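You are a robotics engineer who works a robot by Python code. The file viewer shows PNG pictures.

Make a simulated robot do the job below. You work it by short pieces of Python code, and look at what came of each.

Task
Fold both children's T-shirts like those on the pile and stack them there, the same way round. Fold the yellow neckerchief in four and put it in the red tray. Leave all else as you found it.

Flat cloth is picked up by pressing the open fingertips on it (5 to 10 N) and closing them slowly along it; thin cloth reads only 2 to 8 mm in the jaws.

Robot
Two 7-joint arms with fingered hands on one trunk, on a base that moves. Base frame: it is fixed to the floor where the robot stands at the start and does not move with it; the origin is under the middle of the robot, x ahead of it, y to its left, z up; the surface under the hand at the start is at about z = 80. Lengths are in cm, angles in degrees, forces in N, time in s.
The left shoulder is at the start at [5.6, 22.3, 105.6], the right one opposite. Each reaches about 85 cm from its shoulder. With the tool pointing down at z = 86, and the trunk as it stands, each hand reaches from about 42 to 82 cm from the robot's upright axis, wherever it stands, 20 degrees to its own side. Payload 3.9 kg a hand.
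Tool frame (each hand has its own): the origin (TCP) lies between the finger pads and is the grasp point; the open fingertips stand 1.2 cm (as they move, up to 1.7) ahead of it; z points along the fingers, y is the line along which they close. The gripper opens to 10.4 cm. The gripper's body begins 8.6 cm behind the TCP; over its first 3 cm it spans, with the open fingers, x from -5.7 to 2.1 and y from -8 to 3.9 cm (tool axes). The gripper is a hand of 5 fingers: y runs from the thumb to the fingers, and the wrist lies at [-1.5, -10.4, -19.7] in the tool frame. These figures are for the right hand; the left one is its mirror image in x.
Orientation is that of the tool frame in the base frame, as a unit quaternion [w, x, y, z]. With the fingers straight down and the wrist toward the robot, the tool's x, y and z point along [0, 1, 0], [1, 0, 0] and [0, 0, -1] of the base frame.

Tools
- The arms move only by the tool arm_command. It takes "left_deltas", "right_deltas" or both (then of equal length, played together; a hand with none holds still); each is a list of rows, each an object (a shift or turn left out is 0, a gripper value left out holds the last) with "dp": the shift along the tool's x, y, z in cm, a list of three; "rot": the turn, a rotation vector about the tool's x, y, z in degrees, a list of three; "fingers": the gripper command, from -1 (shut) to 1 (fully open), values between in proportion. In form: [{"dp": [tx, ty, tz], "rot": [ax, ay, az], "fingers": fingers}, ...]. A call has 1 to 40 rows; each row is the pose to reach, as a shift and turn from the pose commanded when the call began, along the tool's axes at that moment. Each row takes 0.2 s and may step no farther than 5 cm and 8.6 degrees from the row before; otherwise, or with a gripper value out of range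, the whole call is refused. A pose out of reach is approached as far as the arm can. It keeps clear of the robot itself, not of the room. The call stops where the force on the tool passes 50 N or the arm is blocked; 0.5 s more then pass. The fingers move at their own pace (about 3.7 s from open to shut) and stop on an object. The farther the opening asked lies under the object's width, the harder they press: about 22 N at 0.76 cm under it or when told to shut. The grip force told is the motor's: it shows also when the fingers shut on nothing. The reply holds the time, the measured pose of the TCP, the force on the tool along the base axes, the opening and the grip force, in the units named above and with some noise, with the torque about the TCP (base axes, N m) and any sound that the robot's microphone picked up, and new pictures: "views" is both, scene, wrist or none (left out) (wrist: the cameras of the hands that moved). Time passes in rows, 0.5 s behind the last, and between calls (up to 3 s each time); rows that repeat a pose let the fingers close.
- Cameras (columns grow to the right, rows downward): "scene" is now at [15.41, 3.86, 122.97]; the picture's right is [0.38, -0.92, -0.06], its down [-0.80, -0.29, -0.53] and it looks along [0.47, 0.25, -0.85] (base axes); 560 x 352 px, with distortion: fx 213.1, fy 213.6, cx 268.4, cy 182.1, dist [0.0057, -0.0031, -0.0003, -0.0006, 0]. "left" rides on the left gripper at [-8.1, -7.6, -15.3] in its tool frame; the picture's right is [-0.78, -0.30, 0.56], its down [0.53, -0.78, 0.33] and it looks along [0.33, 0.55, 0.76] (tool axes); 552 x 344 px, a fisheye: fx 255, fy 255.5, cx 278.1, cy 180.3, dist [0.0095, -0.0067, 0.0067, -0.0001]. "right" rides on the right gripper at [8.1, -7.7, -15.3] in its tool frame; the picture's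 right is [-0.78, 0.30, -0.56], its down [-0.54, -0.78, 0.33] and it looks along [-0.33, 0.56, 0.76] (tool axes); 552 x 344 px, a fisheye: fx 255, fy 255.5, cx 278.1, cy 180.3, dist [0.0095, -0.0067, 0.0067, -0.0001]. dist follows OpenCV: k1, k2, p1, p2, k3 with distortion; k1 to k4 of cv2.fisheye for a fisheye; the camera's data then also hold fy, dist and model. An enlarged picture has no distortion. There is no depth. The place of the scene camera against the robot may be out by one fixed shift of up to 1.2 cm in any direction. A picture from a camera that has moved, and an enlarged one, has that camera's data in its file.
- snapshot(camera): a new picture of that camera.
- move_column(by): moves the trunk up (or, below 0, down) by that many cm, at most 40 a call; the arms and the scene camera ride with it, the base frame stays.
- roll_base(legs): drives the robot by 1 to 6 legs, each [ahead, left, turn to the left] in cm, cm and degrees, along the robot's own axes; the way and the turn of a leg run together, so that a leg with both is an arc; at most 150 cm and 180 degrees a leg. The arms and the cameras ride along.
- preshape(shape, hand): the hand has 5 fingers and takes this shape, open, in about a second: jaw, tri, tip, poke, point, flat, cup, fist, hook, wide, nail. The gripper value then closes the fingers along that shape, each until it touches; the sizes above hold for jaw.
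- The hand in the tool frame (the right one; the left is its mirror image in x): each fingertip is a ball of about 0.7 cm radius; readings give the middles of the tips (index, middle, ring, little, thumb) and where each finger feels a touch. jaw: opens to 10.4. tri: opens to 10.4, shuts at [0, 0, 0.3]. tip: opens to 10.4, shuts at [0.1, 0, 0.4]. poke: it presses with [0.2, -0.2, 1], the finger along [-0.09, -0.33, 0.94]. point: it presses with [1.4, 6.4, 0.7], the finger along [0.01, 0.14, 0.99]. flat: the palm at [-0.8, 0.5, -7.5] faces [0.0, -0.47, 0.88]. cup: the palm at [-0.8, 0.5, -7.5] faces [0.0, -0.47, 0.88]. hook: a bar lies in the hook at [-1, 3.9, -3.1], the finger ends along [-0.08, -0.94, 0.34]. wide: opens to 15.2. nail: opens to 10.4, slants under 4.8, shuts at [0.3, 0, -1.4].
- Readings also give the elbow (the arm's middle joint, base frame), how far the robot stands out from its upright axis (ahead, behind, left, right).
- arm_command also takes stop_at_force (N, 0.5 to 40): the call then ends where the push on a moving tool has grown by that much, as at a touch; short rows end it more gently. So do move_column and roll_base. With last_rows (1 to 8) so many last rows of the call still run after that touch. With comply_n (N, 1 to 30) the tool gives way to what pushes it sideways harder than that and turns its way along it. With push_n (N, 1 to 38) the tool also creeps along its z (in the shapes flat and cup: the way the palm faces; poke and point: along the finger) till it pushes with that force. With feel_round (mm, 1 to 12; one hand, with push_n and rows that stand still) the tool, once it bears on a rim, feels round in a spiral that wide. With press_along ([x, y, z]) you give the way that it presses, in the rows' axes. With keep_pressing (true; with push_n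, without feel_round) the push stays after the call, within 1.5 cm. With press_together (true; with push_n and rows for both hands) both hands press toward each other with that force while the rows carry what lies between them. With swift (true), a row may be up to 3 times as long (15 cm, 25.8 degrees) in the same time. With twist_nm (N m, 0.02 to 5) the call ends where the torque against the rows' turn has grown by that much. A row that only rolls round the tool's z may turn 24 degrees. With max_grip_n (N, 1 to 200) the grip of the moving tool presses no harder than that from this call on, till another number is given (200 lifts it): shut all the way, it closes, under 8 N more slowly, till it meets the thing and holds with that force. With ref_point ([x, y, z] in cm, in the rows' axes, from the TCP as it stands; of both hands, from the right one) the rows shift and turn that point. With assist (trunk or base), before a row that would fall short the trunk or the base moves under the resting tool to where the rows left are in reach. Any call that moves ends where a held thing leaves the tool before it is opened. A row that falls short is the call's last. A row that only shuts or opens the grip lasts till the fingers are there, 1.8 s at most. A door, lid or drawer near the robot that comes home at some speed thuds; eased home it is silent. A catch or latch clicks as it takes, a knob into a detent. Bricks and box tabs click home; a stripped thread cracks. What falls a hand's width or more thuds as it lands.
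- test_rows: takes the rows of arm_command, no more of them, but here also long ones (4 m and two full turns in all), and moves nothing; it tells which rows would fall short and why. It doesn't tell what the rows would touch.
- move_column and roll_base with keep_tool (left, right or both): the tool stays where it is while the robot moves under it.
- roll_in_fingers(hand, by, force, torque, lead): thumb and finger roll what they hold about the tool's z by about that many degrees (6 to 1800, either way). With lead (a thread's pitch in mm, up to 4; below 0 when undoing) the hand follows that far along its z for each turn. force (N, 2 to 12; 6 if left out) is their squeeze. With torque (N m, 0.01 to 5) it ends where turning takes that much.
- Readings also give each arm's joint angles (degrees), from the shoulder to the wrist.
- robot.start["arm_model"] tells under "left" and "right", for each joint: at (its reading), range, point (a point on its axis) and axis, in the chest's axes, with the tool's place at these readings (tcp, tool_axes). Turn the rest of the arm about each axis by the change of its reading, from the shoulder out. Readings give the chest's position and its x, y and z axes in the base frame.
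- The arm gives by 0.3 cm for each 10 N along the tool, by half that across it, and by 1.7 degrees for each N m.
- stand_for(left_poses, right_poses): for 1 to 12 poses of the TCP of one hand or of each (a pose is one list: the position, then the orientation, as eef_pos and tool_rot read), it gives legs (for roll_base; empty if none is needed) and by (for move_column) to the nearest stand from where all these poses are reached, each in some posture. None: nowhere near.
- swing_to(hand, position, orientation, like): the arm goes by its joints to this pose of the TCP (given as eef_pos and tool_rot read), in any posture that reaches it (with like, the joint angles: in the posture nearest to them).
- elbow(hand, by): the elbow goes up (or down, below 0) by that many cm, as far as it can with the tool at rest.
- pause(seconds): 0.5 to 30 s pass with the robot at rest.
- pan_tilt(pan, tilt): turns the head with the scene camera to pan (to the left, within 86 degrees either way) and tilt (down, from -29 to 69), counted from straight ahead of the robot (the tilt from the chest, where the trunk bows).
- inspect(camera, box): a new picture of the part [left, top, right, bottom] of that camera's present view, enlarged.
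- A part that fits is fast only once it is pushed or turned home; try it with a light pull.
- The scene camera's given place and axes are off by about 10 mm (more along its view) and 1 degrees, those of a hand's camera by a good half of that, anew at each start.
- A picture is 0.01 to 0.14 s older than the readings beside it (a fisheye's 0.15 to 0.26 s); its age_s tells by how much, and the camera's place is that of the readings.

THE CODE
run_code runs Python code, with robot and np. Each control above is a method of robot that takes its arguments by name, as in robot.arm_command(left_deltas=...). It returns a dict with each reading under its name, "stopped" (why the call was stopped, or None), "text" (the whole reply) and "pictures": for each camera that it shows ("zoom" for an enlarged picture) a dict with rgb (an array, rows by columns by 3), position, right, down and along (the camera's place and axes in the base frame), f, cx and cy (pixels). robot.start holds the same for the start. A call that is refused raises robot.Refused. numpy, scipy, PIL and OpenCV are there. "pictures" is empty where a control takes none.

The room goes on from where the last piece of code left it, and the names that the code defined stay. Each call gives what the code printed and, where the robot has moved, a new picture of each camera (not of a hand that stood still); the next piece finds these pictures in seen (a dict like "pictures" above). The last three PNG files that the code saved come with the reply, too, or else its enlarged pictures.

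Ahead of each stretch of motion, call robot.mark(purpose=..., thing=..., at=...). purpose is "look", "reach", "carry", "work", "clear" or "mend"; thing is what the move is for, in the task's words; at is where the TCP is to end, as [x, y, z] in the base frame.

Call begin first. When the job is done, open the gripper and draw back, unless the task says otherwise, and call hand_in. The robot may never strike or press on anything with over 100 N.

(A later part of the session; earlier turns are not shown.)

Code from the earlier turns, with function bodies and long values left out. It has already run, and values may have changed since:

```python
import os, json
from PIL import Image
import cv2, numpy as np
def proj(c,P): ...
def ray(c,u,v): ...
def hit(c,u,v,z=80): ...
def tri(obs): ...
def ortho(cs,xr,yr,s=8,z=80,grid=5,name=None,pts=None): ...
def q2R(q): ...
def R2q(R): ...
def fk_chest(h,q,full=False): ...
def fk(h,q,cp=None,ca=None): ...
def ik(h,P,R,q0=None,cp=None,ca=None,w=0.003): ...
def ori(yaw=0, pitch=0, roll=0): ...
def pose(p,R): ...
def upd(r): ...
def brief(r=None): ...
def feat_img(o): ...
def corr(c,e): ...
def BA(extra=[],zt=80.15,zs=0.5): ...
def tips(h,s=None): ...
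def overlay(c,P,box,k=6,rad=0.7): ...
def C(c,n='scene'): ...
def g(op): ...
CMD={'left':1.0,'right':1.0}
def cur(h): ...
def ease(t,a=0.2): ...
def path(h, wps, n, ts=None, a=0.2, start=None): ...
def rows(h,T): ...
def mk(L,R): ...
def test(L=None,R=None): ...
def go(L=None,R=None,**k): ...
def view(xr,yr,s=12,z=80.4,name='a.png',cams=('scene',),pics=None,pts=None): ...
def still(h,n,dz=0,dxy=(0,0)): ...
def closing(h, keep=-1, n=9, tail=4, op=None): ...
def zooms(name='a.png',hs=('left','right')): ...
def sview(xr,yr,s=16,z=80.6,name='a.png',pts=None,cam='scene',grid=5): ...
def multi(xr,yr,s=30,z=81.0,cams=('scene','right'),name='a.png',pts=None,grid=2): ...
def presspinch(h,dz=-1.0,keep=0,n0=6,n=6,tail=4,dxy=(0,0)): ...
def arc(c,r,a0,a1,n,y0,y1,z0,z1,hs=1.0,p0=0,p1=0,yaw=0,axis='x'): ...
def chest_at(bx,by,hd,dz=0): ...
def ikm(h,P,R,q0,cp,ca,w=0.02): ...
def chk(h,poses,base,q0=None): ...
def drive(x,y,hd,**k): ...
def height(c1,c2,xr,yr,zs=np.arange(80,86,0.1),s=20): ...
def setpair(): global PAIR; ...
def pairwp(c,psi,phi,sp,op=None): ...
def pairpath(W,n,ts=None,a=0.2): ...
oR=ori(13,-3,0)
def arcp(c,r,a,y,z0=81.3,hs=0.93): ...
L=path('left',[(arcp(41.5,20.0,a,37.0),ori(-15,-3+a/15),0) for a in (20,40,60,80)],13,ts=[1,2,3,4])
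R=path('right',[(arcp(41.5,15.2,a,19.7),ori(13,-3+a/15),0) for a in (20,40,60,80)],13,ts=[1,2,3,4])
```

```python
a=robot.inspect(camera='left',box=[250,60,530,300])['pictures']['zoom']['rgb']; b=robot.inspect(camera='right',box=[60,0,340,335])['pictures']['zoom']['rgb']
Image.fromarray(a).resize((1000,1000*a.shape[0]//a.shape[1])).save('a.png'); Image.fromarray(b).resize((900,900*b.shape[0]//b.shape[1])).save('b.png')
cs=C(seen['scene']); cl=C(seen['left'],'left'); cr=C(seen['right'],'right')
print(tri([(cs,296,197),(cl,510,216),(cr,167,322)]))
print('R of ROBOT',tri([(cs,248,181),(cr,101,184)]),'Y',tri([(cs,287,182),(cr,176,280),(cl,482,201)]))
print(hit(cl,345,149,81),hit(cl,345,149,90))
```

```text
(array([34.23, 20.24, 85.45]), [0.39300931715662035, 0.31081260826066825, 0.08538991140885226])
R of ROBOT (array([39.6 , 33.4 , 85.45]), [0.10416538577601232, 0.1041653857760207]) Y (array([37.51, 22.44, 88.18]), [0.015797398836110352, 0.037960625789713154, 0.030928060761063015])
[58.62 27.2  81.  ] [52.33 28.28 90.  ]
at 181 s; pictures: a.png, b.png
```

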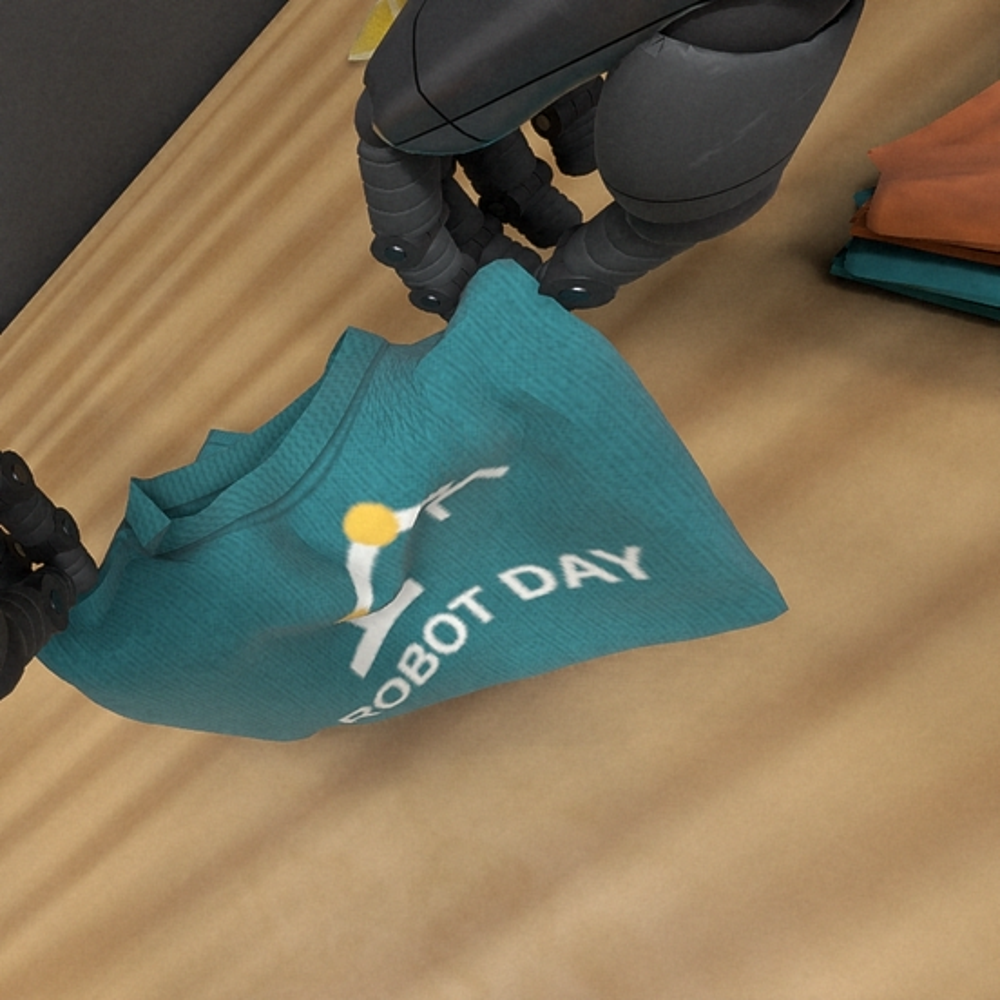

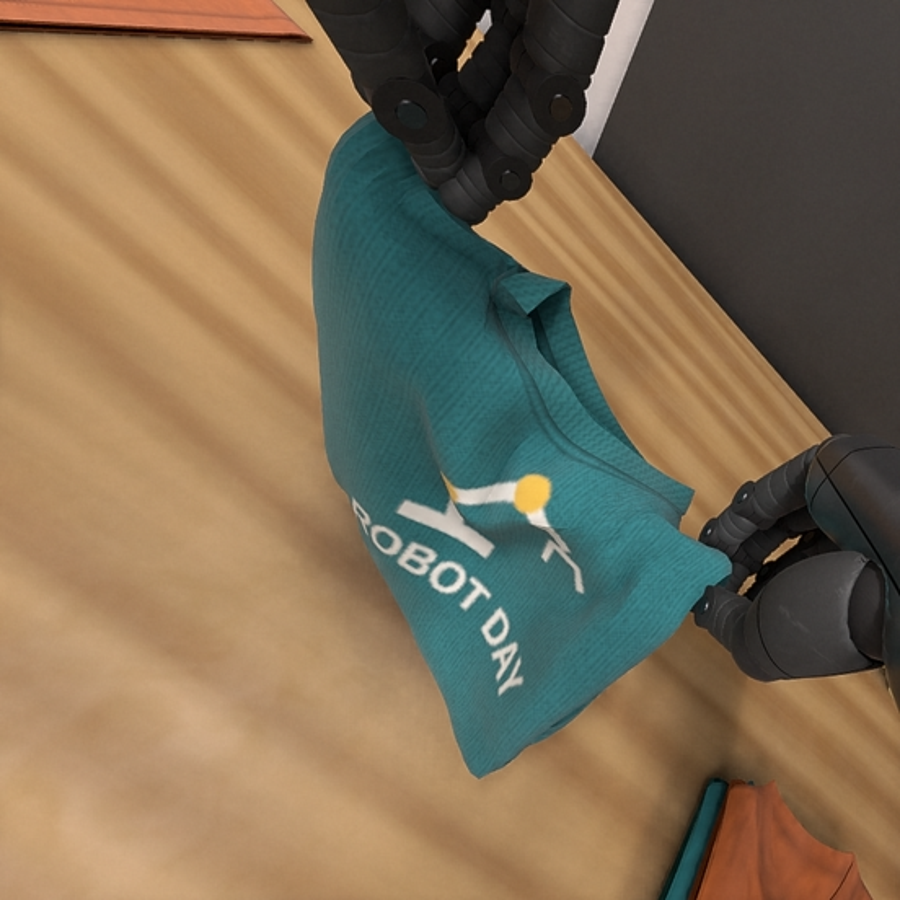

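```python
robot.mark(purpose='mend', thing="teal T-shirt, tuck the left sleeve under", at=[61.3,37,83])
L=path('left',[([50,34.0,97.5],ori(-24,0),0),([55.5,33.3,92.5],ori(-24,-2),0),([59.5,34.8,87.3],ori(-20,-3),0),([61.6,37.0,83.2],ori(-15,-3),0)],18,ts=[1,2,3,4])
R=path('right',[([48.5,19.3,93],ori(22,0),0),([52.8,19.3,89.5],ori(22,-2),0),([55.6,19.6,85.8],ori(18,-3),0),([57,19.9,82.6],ori(13,-3),0)],18,ts=[1,2,3,4])
t=test(L,R)
if 'every row' in t:
    r=go(L,R,views='both')
    z1=sview((36,72),(10,50),s=20,z=81.5)
    zooms('b.png')
```

```text
left max step 2.23 2.6
right max step 1.62 2.6
every row is in reach
left fingertips at the last pose, as now bent (base frame): [[62.2, 36.0, 82.8], [62.6, 38.0, 82.8], [62.5, 39.7, 83.2], [63.2, 41.0, 84.4], [62.1, 36.8, 83.4]]
right fingertips at the last pose, as now bent (base frame): [[58.1, 20.7, 82.2], [58.1, 19.1, 82.4], [58.2, 17.5, 82.7], [58.8, 15.9, 83.8], [56.7, 19.9, 82.7]]
t 185.2 stopped: None
l [61.66, 37.01, 83.23] F [-0.5, 0.3, 0.0] op 0.12 g 21.9 q [68.3, 5.5, -56.7, 36.6, 45.2, -53.9, 11.8] el [24.5, 52.0, 106.1]
r [57.0, 20.0, 82.69] F [0.2, 0.0, 0.2] op 0.64 g 21.6 q [72.1, 17.7, -81.5, 59.4, 53.2, -52.7, 36.0] el [24.2, -2.2, 107.7]
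at 185 s; pictures: scene, right, left, a.png, b.png
```

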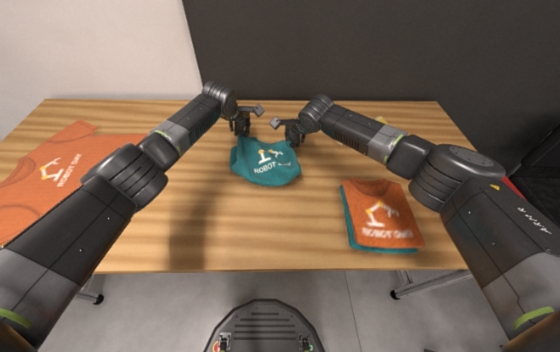

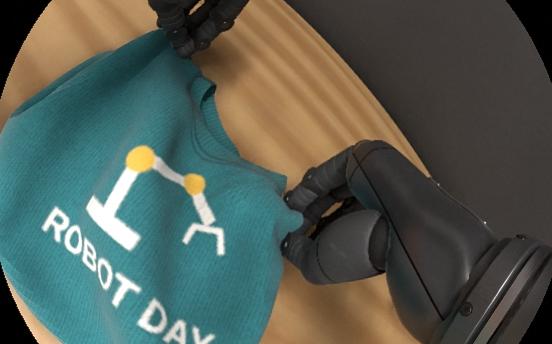

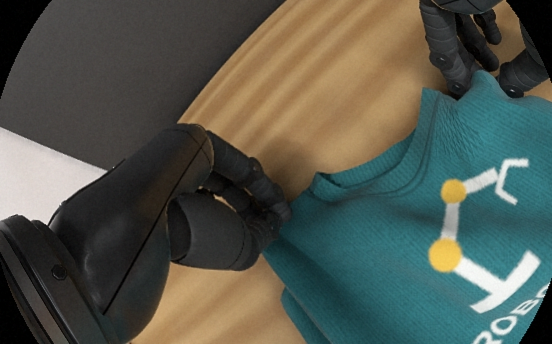

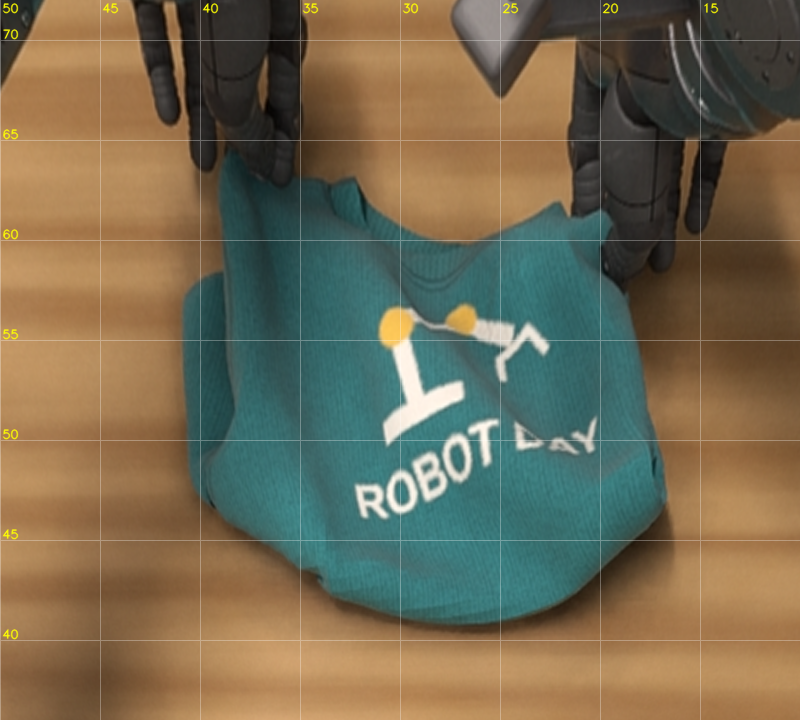

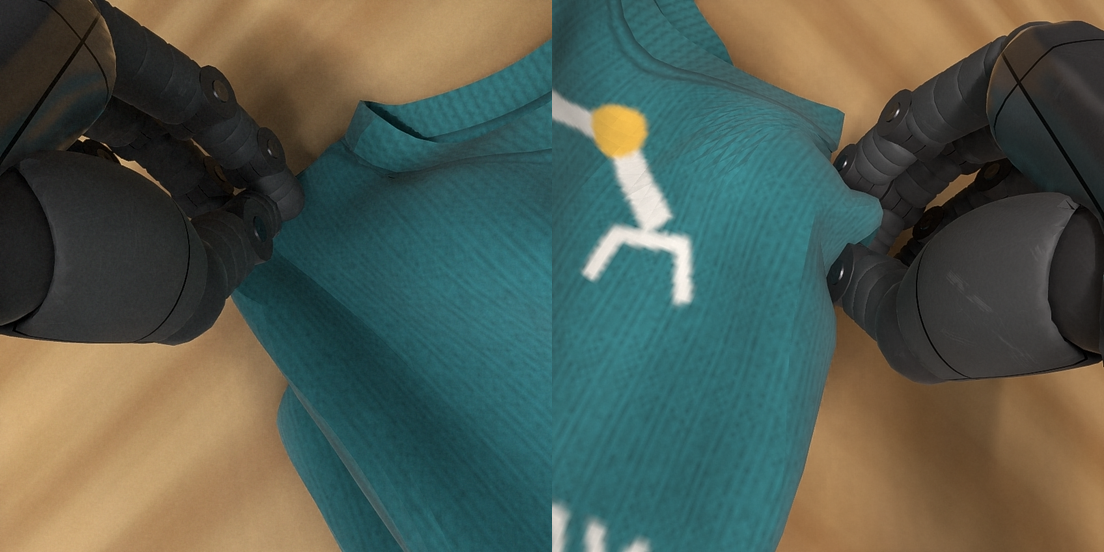

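```python
robot.mark(purpose='mend', thing="teal T-shirt, open it out", at=[50,35,99])
pl,Rl=cur('left'); pr,Rr=cur('right')
L=path('left',[(pl,Rl,0),([58,36.5,90],ori(-17,0),0),([50,35,99],ori(-20,0),0)],20,ts=[8,13,19],a=0.1)
R=path('right',[(pr+[0,-0.3,0.4],Rr,3.0),([56,16,87],ori(16,0),4),([52,13,95],ori(20,0),5)],20,ts=[6,11,19],a=0.1)
r=go(L,R,views='both')
def three(P,half=14,name='a.png',cams=('scene','left','right'),size=None):
    out={}; ims=[]
    for n in cams:
        c=C(robot.snapshot(camera=n)['pictures'][n],n); u,v=proj(c,np.array(P,float)); d=np.linalg.norm(np.array(P)-c['position']); w=int(min(170,half/d*c['f']))
        H,W=c['rgb'].shape[:2]; u=int(np.clip(u,w,W-w)); v=int(np.clip(v,w,H-w))
        z=C(robot.inspect(camera=n,box=[u-w,v-w,u+w,v+w])['pictures']['zoom'],n); out[n]=z
        im=z['rgb'].copy()
        for t in range(0,im.shape[1],50): cv2.line(im,(t,0),(t,6),(255,255,0),1); cv2.putText(im,str(t),(t+2,16),0,0.35,(255,255,0),1,cv2.LINE_AA)
        for t in range(50,im.shape[0],50): cv2.line(im,(0,t),(6,t),(255,255,0),1); cv2.putText(im,str(t),(8,t+4),0,0.35,(255,255,0),1,cv2.LINE_AA)
        Image.fromarray(im).save('z_'+n+'.png')
    return out
zz=three([50,28,88],17)
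```

```text
t 190.3 stopped: None
l [50.03, 34.98, 99.05] F [-0.1, -0.2, -0.3] op 0.12 g 22.2 q [69.2, 22.9, -54.8, 89.6, 46.3, -82.9, 32.2] el [22.9, 61.8, 107.3]
r [52.05, 13.04, 95.03] F [0.4, 0.0, -0.2] op 4.9 g 0.1 q [79.6, 38.1, -77.0, 87.1, 61.2, -62.4, 31.6] el [20.7, -12.8, 112.8]
at 191 s; pictures: scene, right, left, z_scene.png, z_left.png, z_right.png
```

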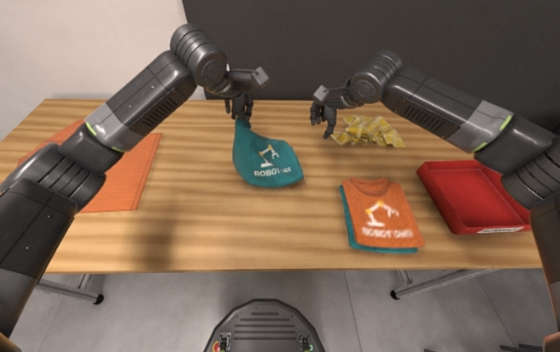

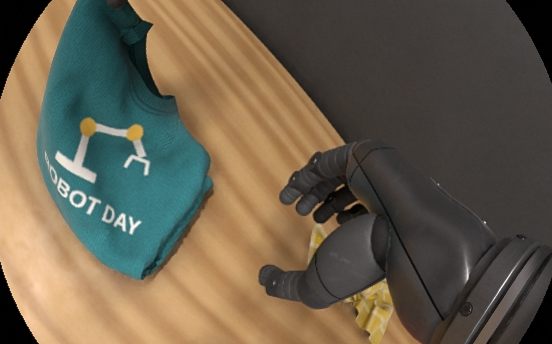

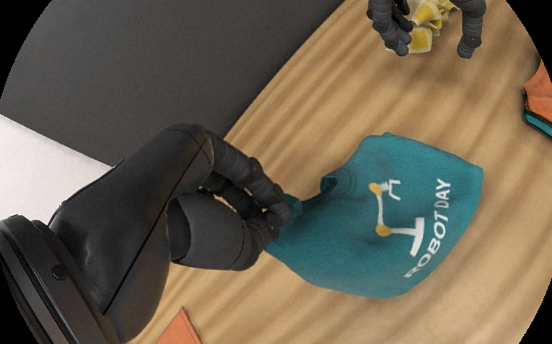

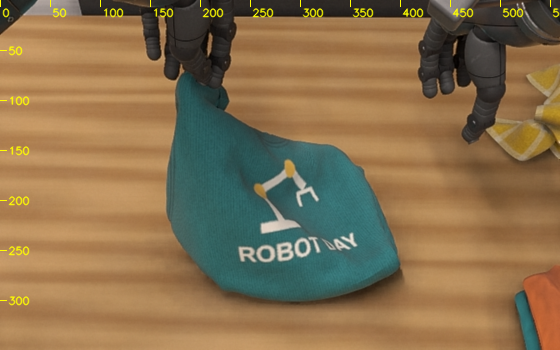

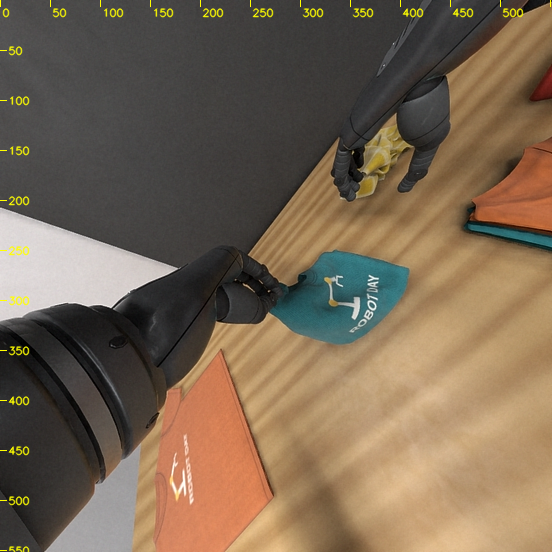

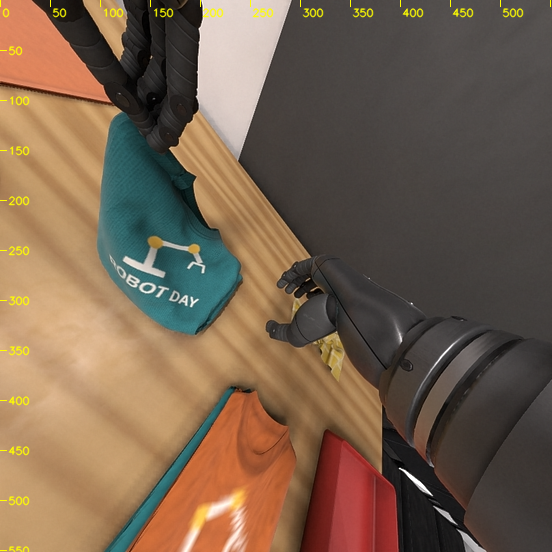

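```python
cs=C(seen['scene']); cl=C(seen['left'],'left'); cr=C(seen['right'],'right')
print('neck R',tri([(cr,174,97),(cl,323,180)])); print('shoulder R',tri([(cr,207,153),(cl,366,137)])); print('hem',tri([(cr,213,184),(cl,386,133)]))
def ticks(z,name):
    im=z['rgb'].copy()
    for t in range(0,im.shape[1],50): cv2.line(im,(t,0),(t,6),(255,255,0),1); cv2.putText(im,str(t),(t+2,16),0,0.35,(255,255,0),1,cv2.LINE_AA)
    for t in range(50,im.shape[0],50): cv2.line(im,(0,t),(6,t),(255,255,0),1); cv2.putText(im,str(t),(8,t+4),0,0.35,(255,255,0),1,cv2.LINE_AA)
    Image.fromarray(im).save(name)
def zoom(n,box,name):
    z=C(robot.inspect(camera=n,box=box)['pictures']['zoom'],n); ticks(z,name); return z
a=zoom('right',[90,10,250,200],'a.png'); b=zoom('left',[280,110,420,240],'b.png')
```

```text
neck R (array([58.21, 30.33, 85.53]), [0.19639600051386066, 0.19639600051387576])
shoulder R (array([57.49, 22.31, 85.09]), [0.04663466781052578, 0.0466346678105418])
hem (array([57.43, 19.19, 81.54]), [0.08540937149670338, 0.08540937149672019])
at 192 s; pictures: a.png, b.png
```

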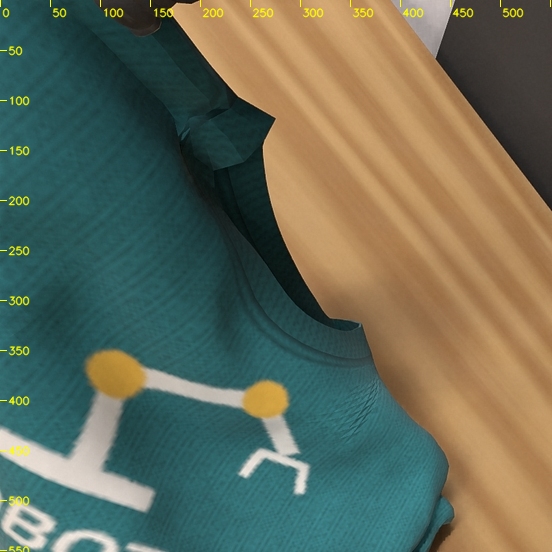

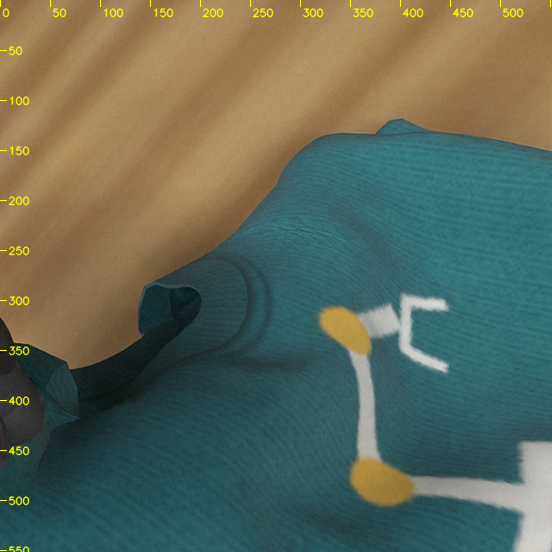

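```python
robot.mark(purpose='mend', thing="teal T-shirt, take the right shoulder", at=[56.8,23.8,83.7])
oR=ori(22,-4)
R=path('right',[([56.5,22.5,89],oR,4.6),([57.0,23.8,83.7],oR,4.6)],10)
t=test(None,R)
if 'every row' in t:
    r=go(None,R,views='wrist'); a=robot.inspect(camera='right',box=[180,150,380,320])['pictures']['zoom']['rgb']
    r=go(None,closing('right',keep=0,n=9,tail=4),views='wrist'); b=robot.inspect(camera='right',box=[180,150,380,320])['pictures']['zoom']['rgb']
    Image.fromarray(np.hstack([a,b])).save('a.png'); print(tips('right'))
```

```text
right max step 2.53 0.8
every row is in reach
right fingertips at the last pose, as now bent (base frame): [[59.7, 25.5, 83.1], [60.3, 23.9, 83.1], [61.0, 22.4, 83.5], [61.9, 21.2, 84.6], [54.0, 22.6, 83.6]]
t 194.6 stopped: None
l [50.02, 35.01, 99.06] F [-0.2, 0.0, -0.5] op 0.12 g 22.0 q [69.2, 22.9, -54.8, 89.7, 46.3, -82.9, 32.3] el [22.9, 61.8, 107.3]
r [57.0, 23.83, 83.68] F [-0.1, 0.1, 0.3] op 4.71 g 0.0 q [73.6, 12.4, -80.7, 53.6, 59.9, -52.7, 23.9] el [25.1, 0.8, 108.3]
t 197.9 stopped: None
l [50.02, 35.01, 99.05] F [0.1, -0.1, -0.6] op 0.12 g 22.3 q [69.2, 22.9, -54.8, 89.7, 46.3, -82.9, 32.3] el [22.9, 61.8, 107.3]
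r [57.01, 23.83, 83.71] F [0.0, 0.1, 0.6] op 0.41 g 21.9 q [73.7, 12.5, -80.7, 53.7, 59.8, -52.7, 23.9] el [25.1, 0.8, 108.3]
[[57.71 24.73 83.29]
 [58.32 23.12 83.21]
 [58.45 21.44 83.58]
 [59.29 20.12 84.77]
 [56.44 23.73 83.65]]
at 198 s; pictures: scene, right, a.png
```

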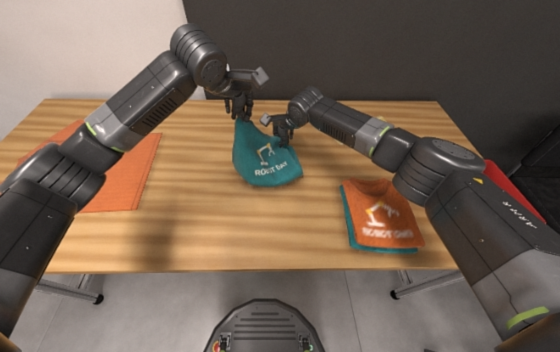

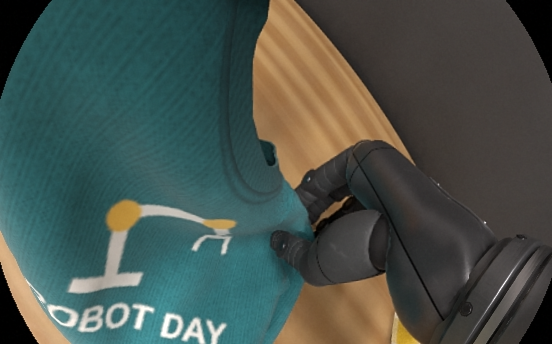

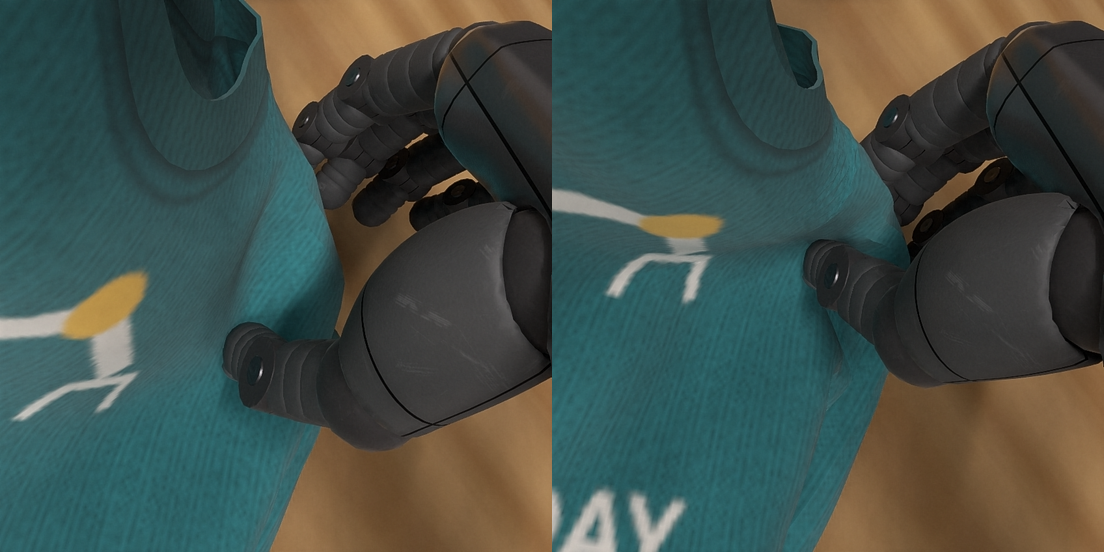

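```python
robot.mark(purpose='mend', thing="teal T-shirt, hang it out", at=[52,19.7,125])
L=path('left',[([51,36.3,104],ori(-18,3),0),([51,36.8,112],ori(-18,12),0),([52,36.8,121],ori(-18,25),0)],20,ts=[16,26,36])
R=path('right',[([52,21,99],ori(20,3),0),([51,19.8,109],ori(18,12),0),([52,19.7,118],ori(18,25),0)],20,ts=[16,26,36])
t=test(L,R)
if 'every row' in t:
    r=go(L,R)
    r=upd(robot.move_column(by=8)); brief()
    r=upd(robot.pan_tilt(pan=0,tilt=35))
    Image.fromarray(robot.inspect(camera='scene',box=[150,40,400,280])['pictures']['zoom']['rgb']).resize((1120,700)).save('a.png')
```

```text
left max step 2.05 2.9
right max step 2.33 2.9
every row is in reach
left fingertips at the last pose, as now bent (base frame): [[52.6, 35.7, 121.0], [53.1, 37.6, 120.9], [53.1, 39.3, 121.1], [53.2, 40.9, 122.2], [52.4, 36.5, 121.4]]
right fingertips at the last pose, as now bent (base frame): [[52.8, 20.7, 118.0], [53.3, 19.0, 118.0], [53.2, 17.1, 118.1], [53.3, 15.6, 119.3], [51.5, 19.7, 117.7]]
t 202.2 stopped: None
l [52.02, 36.68, 120.98] F [-0.4, 0.0, -0.7] op 0.12 g 22.4 q [83.1, 26.2, -45.7, 96.5, 44.4, -81.6, 34.2] el [23.9, 63.7, 115.0]
r [51.93, 19.68, 118.0] F [1.1, -0.4, -1.2] op 0.02 g 21.9 q [94.1, 36.0, -68.5, 99.8, 51.2, -67.8, 47.4] el [21.8, -11.8, 120.0]
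t 203.8 stopped: None
l [52.08, 36.73, 128.93] F [-0.2, -0.3, -0.3] op 0.12 g 21.8 q [75.1, 19.0, -34.7, 94.7, 36.8, -86.4, 25.9] el [23.8, 60.1, 119.8]
r [51.97, 19.68, 125.87] F [0.6, -0.5, -1.3] op 0.02 g 21.6 q [76.6, 26.6, -45.5, 97.9, 41.0, -79.2, 34.0] el [22.7, -7.5, 120.7]
at 205 s; pictures: scene, right, left, a.png
```

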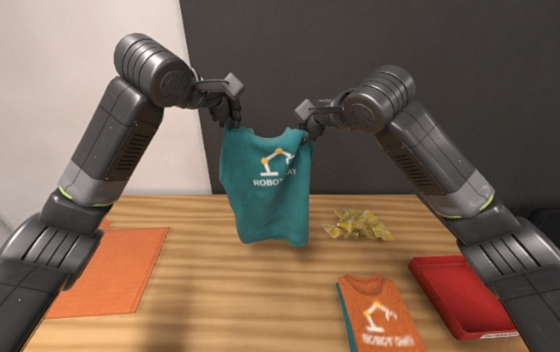

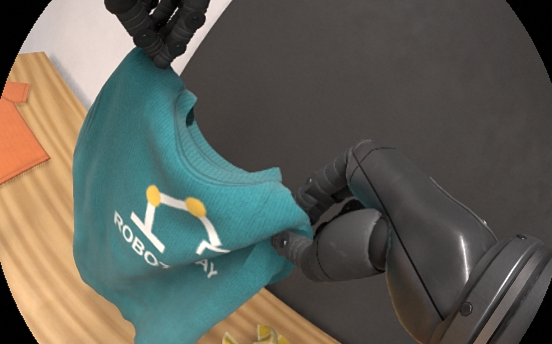

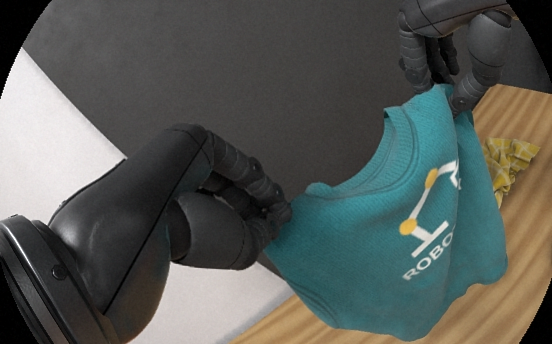

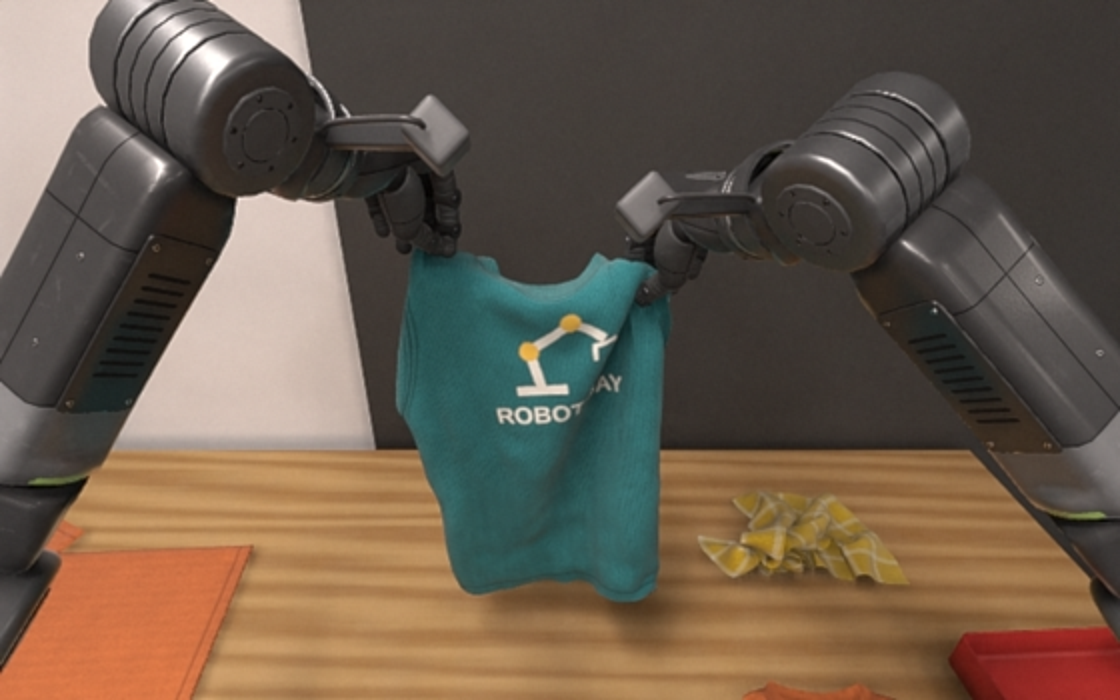

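```python
robot.mark(purpose='mend', thing="teal T-shirt, lay it face down", at=[25,22.5,83.5])
yl,yr=40.7,22.2
W=[((62,128.5),(62,125.5),32),((68,126),(68,123),36),((60,119.5),(60.5,116.8),30),((46,107),(47.2,104.6),18),((33,95),(35,93.2),10),((25.5,87.5),(28,86.3),8),((22.0,83.6),(25,83.3),8)]
ts=[8,15,26,45,63,74,80]
L=path('left',[([a[0],yl,a[1]],ori(-18,p),0) for a,b,p in W],40,ts=ts,a=0.1)
R=path('right',[([b[0],yr,b[1]],ori(18,p),0) for a,b,p in W],40,ts=ts,a=0.1)
t=test(L,R)
if 'every row' in t:
    r=go(L,R,views='both')
    r=upd(robot.pan_tilt(pan=0,tilt=55))
    z1=sview((14,76),(4,60),s=15,z=81)
```

```text
left max step 2.75 1.9
right max step 2.66 2.0
every row is in reach
left fingertips at the last pose, as now bent (base frame): [[22.5, 39.8, 83.3], [23.0, 41.8, 83.3], [23.0, 43.5, 83.6], [23.5, 44.9, 84.8], [22.4, 40.7, 83.9]]
right fingertips at the last pose, as now bent (base frame): [[26.0, 23.1, 83.0], [26.2, 21.7, 82.9], [25.9, 19.7, 83.2], [26.5, 18.3, 84.6], [24.6, 22.3, 83.1]]
t 214.0 stopped: None
l [21.89, 40.91, 83.63] F [0.0, -0.5, 0.1] op 0.12 g 22.3 q [-3.6, 42.0, -45.8, 130.4, -5.9, -61.0, 46.2] el [-7.1, 71.3, 101.1]
r [24.95, 22.32, 83.28] F [0.5, 0.2, -0.3] op 0.02 g 21.9 q [18.5, 35.7, -67.7, 122.9, -7.5, -69.4, 59.9] el [2.8, -11.7, 100.4]
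at 215 s; pictures: scene, right, left, a.png
```

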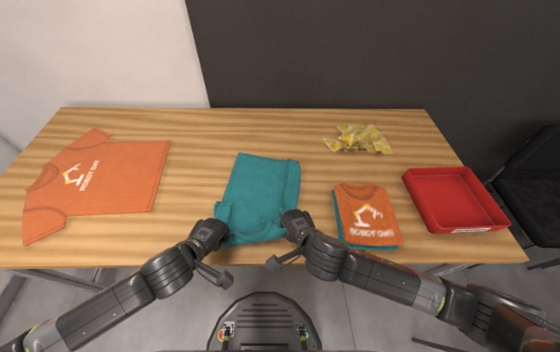

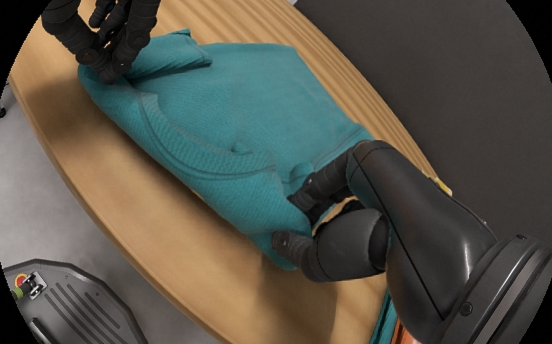

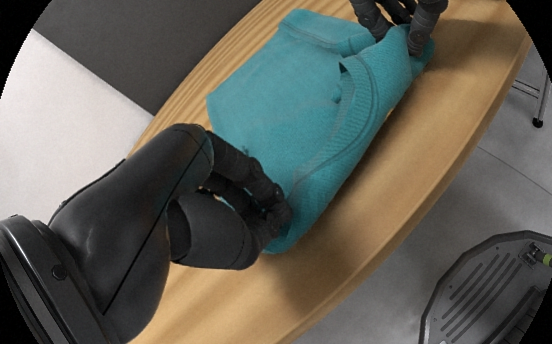

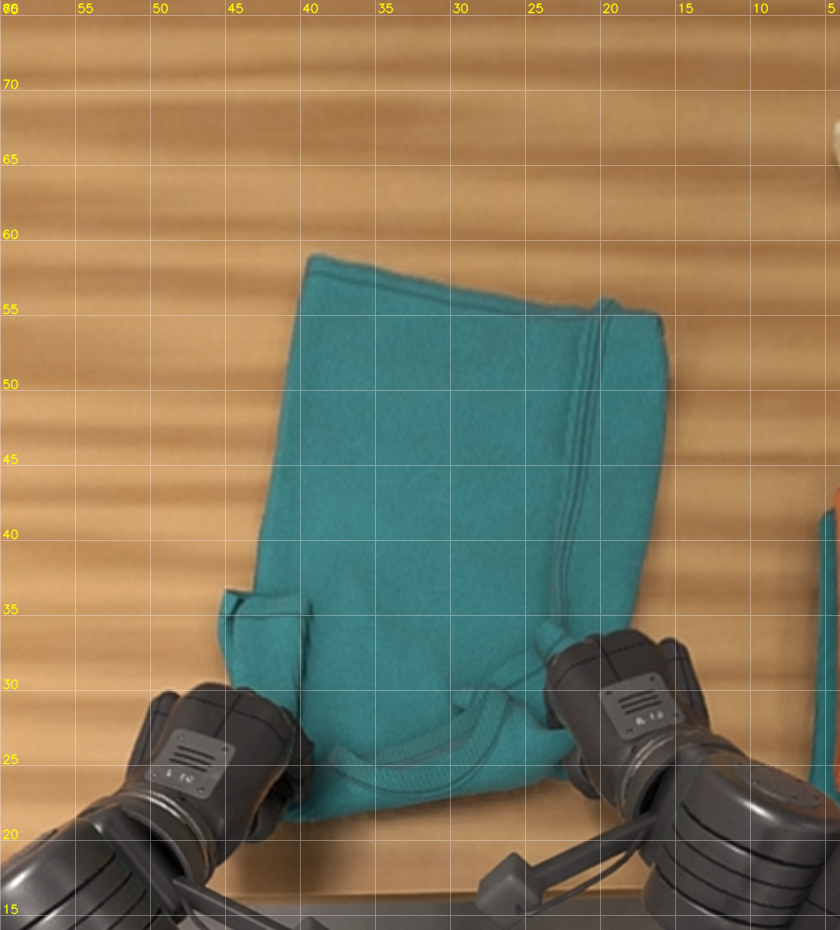

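```python
robot.mark(purpose='clear', thing="teal T-shirt", at=[30,10,92])
L=path('left',[([20.9,41.2,83.6],ori(-18,4),2.0),([18.8,41.8,84.2],ori(-20,-2),2.2),([20,46,89],ori(-22,-4),2.4),([28,54,91],ori(-25,0),2.4)],18,ts=[5,8,12,17],a=0.1)
R=path('right',[([23.8,22,83.3],ori(18,4),2.2),([19.5,21,83.8],ori(20,-2),2.2),([20,17,90],ori(22,-4),2.4),([28,9,93],ori(25,0),2.4)],18,ts=[5,8,12,17],a=0.1)
t=test(L,R)
if 'every row' in t:
    r=go(L,R,views='both')
    z1=sview((14,66),(8,54),s=19,z=81)
    zz=multi((15,42),(14,50),s=16,z=81.5,cams=('left','right'),name='b.png')
```

```text
left max step 2.75 2.2
right max step 2.86 2.2
every row is in reach
left fingertips at the last pose, as now bent (base frame): [[28.5, 52.9, 90.5], [29.2, 54.7, 90.5], [29.5, 56.4, 90.9], [30.3, 57.7, 92.1], [28.6, 53.7, 91.1]]
right fingertips at the last pose, as now bent (base frame): [[28.9, 9.8, 92.5], [29.3, 8.5, 92.5], [29.4, 6.5, 93.0], [30.3, 5.3, 94.3], [27.7, 8.9, 92.8]]
t 219.8 stopped: None
l [28.13, 53.93, 90.9] F [-0.1, -0.2, -0.2] op 2.48 g 0.1 q [9.4, 66.3, -31.6, 126.6, 43.9, -54.0, 25.5] el [-3.0, 80.0, 112.7]
r [28.08, 8.99, 93.02] F [0.2, -0.1, -0.1] op 2.28 g 0.1 q [30.6, 61.7, -53.0, 131.7, 36.7, -63.6, 40.6] el [3.0, -22.2, 112.4]
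at 220 s; pictures: scene, right, left, a.png, b.png
```

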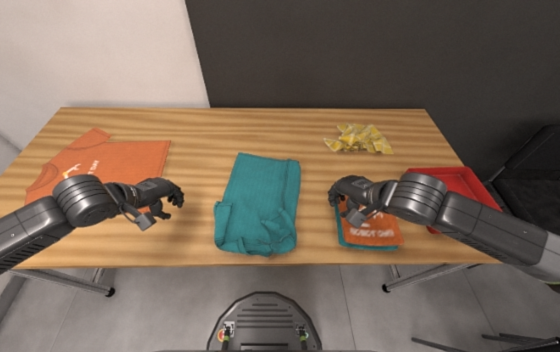

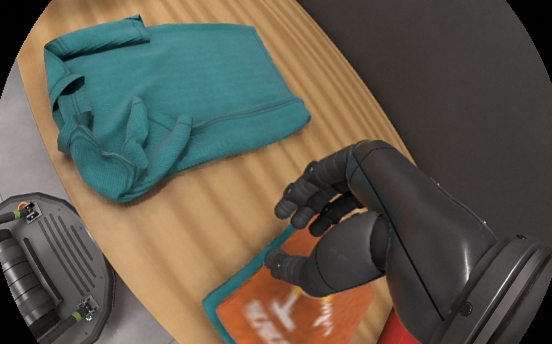

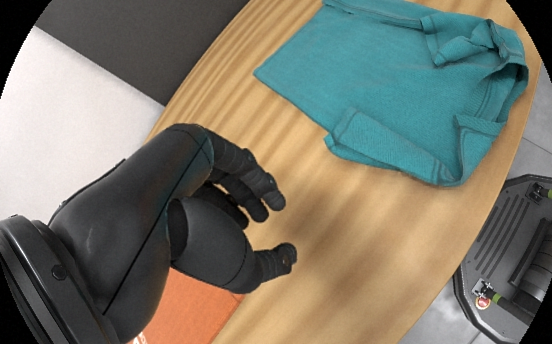

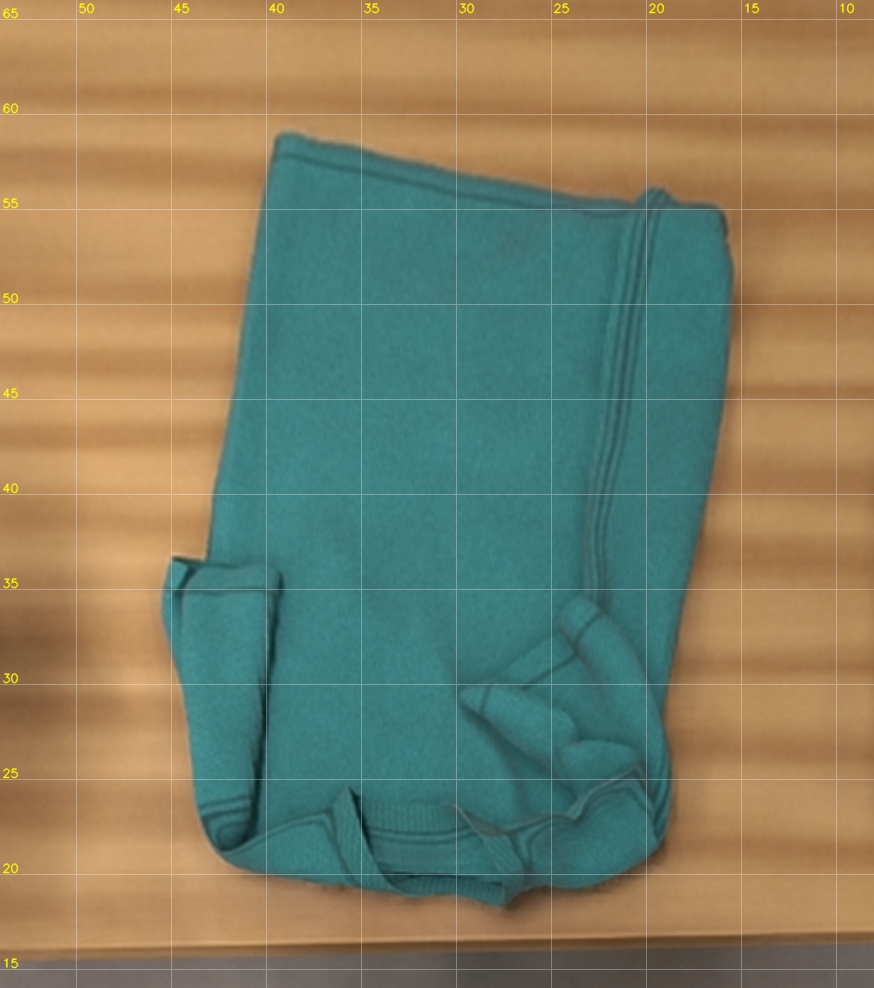

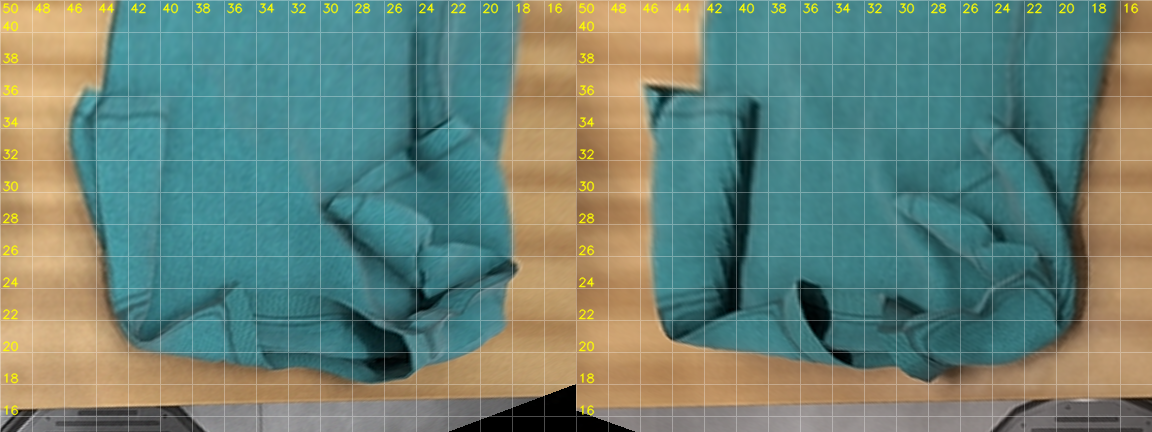

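```python
a=zoom('left',[310,90,410,190],'a.png'); b=zoom('right',[105,85,205,185],'b.png'); c=zoom('left',[415,5,515,85],'c.png')
zl=sview((22,42),(20,50),s=20,z=82,cam='left',name='t.png'); zr=sview((22,42),(20,50),s=20,z=82,cam='right',name='t.png'); zs=sview((22,42),(20,50),s=20,z=82,cam='scene',name='t.png'); os.remove('t.png')
for nm,xr,yr in [('Lcuff',(33,36),(41,44)),('Lmid',(28,32),(41,43.5)),('Rtip',(27.5,30.5),(26.5,29.5)),('Rlow',(31,34),(21.5,24.5)),('back',(36,41),(28,36))]:
    print(nm,height(zl,zr,xr,yr),height(zl,zs,xr,yr),height(zr,zs,xr,yr))
ticks(a,'a.png');ticks(b,'b.png');ticks(c,'c.png')
```

```text
Lcuff (82.1, 0.41) (81.7, 0.81) (82.2, 0.34)
Lmid (84.7, 0.6) (82.2, 0.49) (83.1, 0.59)
Rtip (81.6, 0.55) (81.6, 0.69) (81.5, 0.77)
Rlow (83.3, 0.4) (83.3, 0.56) (82.3, 0.48)
back (80.5, 0.22) (80.4, 0.54) (80.7, 0.33)
at 220 s; pictures: a.png, b.png, c.png
```

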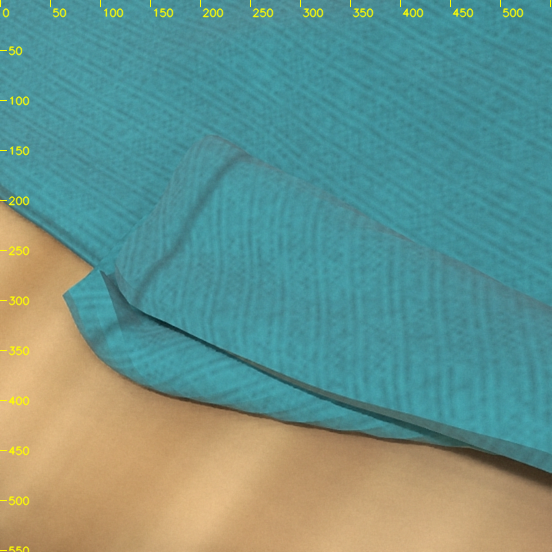

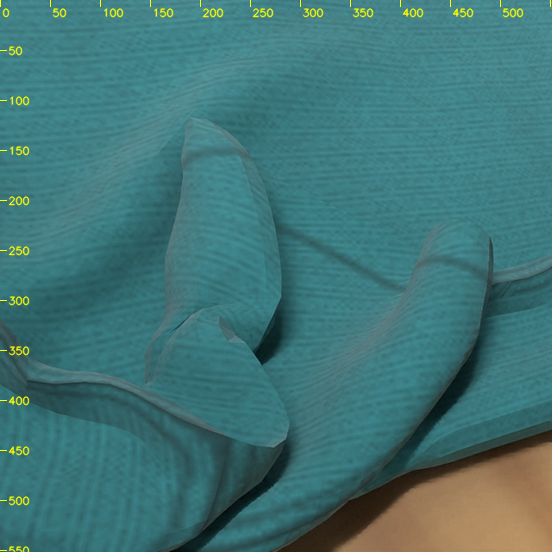

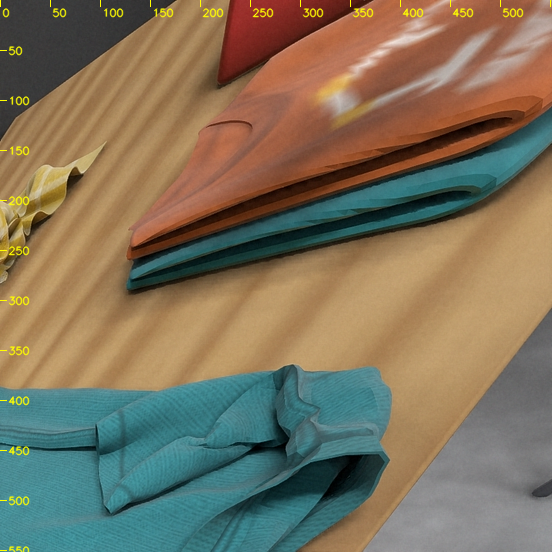

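```python
import matplotlib; matplotlib.use('Agg'); import matplotlib.pyplot as plt
def hmap(cs,xr,yr,zs=np.arange(80,86.01,0.15),s=14,win=9,name='a.png',vmax=None,pts=None):
    sc=[]
    for z in zs:
        A=[]
        for c in cs:
            o=ortho(c,xr,yr,s=s,z=z,grid=0).astype(np.float32); a=np.log(o.mean(2)+8); a=cv2.GaussianBlur(a,(0,0),0.9)-cv2.GaussianBlur(a,(0,0),6); A.append(a)
        t=0;k=0
        for i in range(len(A)):
            for j in range(i):
                G=lambda x: cv2.GaussianBlur(x,(0,0),win*0.6)
                t=t+G(A[i]*A[j])/np.sqrt(G(A[i]**2)*G(A[j]**2)+1e-9); k+=1
        sc.append(t/k)
    sc=np.array(sc); from scipy.ndimage import gaussian_filter, median_filter
    sc=gaussian_filter(sc,(1,2,2)); H=median_filter(zs[sc.argmax(0)],7); Q=sc.max(0)
    fig,ax=plt.subplots(1,2,figsize=(14,6.5)); ex=[yr[1],yr[0],xr[0],xr[1]]
    ax[0].imshow(ortho(cs[0],xr,yr,s=s*2,z=float(np.median(H[Q>0.4]))+0.5,grid=0),extent=ex)
    m=ax[1].imshow(np.where(Q>0.25,H,np.nan),extent=ex,cmap='turbo',vmin=80,vmax=vmax or zs[-1]); plt.colorbar(m,fraction=0.03)
    for a in ax:
        a.set_xticks(np.arange(np.ceil(yr[0]/2)*2,yr[1],2)); a.set_yticks(np.arange(np.ceil(xr[0]/2)*2,xr[1],2)); a.grid(alpha=0.25)
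        if pts is not None: a.plot([p[1] for p in pts],[p[0] for p in pts],'m.')
    plt.tight_layout(); plt.savefig(name,dpi=90); plt.close(); return H,Q
def zs3(xr,yr,z=82,cams=('scene','left','right')):
    o=[sview(xr,yr,s=5,z=z,cam=n,name='t.png') for n in cams]; os.remove('t.png'); return o
H,Q=hmap(zs3((18,38),(16,34)),(18,38),(16,34))
```

```text
Traceback (most recent call last):
  File "code64", line 2, in <module>
    import matplotlib; matplotlib.use('Agg'); import matplotlib.pyplot as plt
    ^^^^^^^^^^^^^^^^^
ModuleNotFoundError: No module named 'matplotlib'
at 220 s; pictures: none, as the robot has not moved
```

```python
from scipy.ndimage import gaussian_filter, median_filter
def gridon(im,xr,yr,s,grid=2):
    ov=im.copy()
    for x in range(int(np.ceil(xr[0]/grid))*grid,int(xr[1])+1,grid):
        r_=int((xr[1]-x)*s); cv2.line(ov,(0,r_),(im.shape[1],r_),(255,255,255),1)
    for y in range(int(np.ceil(yr[0]/grid))*grid,int(yr[1])+1,grid):
        q=int((yr[1]-y)*s); cv2.line(ov,(q,0),(q,im.shape[0]),(255,255,255),1)
    im=cv2.addWeighted(ov,0.25,im,0.75,0)
    for x in range(int(np.ceil(xr[0]/grid))*grid,int(xr[1])+1,grid): cv2.putText(im,str(x),(2,int((xr[1]-x)*s)-2),0,0.4,(255,255,255),1,cv2.LINE_AA)
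    for y in range(int(np.ceil(yr[0]/grid))*grid,int(yr[1])+1,grid): cv2.putText(im,str(y),(int((yr[1]-y)*s)+2,12),0,0.4,(255,255,255),1,cv2.LINE_AA)
    return im
def hmap(cs,xr,yr,zs=np.arange(80,86.01,0.15),s=14,win=9,name='a.png',vmax=None,k2=2,tex=0):
    sc=[]; G=lambda x: cv2.GaussianBlur(x,(0,0),win*0.6)
    for z in zs:
        A=[]
        for c in cs:
            o=ortho(c,xr,yr,s=s,z=z,grid=0).astype(np.float32); a=np.log(o.mean(2)+8); a=cv2.GaussianBlur(a,(0,0),0.9)-cv2.GaussianBlur(a,(0,0),6); A.append(a)
        t=0;k=0
        for i in range(len(A)):
            for j in range(i): t=t+G(A[i]*A[j])/np.sqrt(G(A[i]**2)*G(A[j]**2)+1e-9); k+=1
        sc.append(t/k)
    sc=gaussian_filter(np.array(sc),(1,2,2)); H=median_filter(zs[sc.argmax(0)],7); Q=sc.max(0); vmax=vmax or zs[-1]
    col=cv2.applyColorMap(np.clip((H-80)/(vmax-80)*255,0,255).astype(np.uint8),cv2.COLORMAP_TURBO)[...,::-1].copy(); col[Q<0.25]=0
    col=cv2.resize(col,None,fx=k2,fy=k2,interpolation=cv2.INTER_NEAREST); Hs=cv2.resize(gaussian_filter(H,3),(col.shape[1],col.shape[0])); S=s*k2
    X,Y=np.meshgrid(xr[1]-(np.arange(col.shape[0])+.5)/S,yr[1]-(np.arange(col.shape[1])+.5)/S,indexing='ij')
    u,v=proj(cs[tex],np.stack([X,Y,Hs],-1)); im=cv2.remap(np.ascontiguousarray(cs[tex]['rgb']),u.astype(np.float32),v.astype(np.float32),cv2.INTER_CUBIC)
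    col=gridon(col,xr,yr,S); im=gridon(im,xr,yr,S)
    for x in range(int(np.ceil(xr[0]/2))*2+1,int(xr[1]),2):
        for y in range(int(np.ceil(yr[0]/2))*2+1,int(yr[1]),2):
            i,j=int((xr[1]-x)*s),int((yr[1]-y)*s)
            if Q[i,j]>0.25: cv2.putText(col,'%.1f'%(H[i,j]-80),(j*k2-11,i*k2+4),0,0.4,(255,255,255),1,cv2.LINE_AA)
    Image.fromarray(np.hstack([im,col])).save(name); return H,Q
def zs3(xr,yr,z=82,cams=('scene','left','right')):
    o=[sview(xr,yr,s=5,z=z,cam=n,name='t.png') for n in cams]; os.remove('t.png'); return o
H,Q=hmap(zs3((18,38),(16,34)),(18,38),(16,34),s=16)
H,Q=hmap(zs3((18,38),(32,50)),(18,38),(32,50),s=16,name='b.png')
```

```text
at 220 s; pictures: a.png, b.png
```

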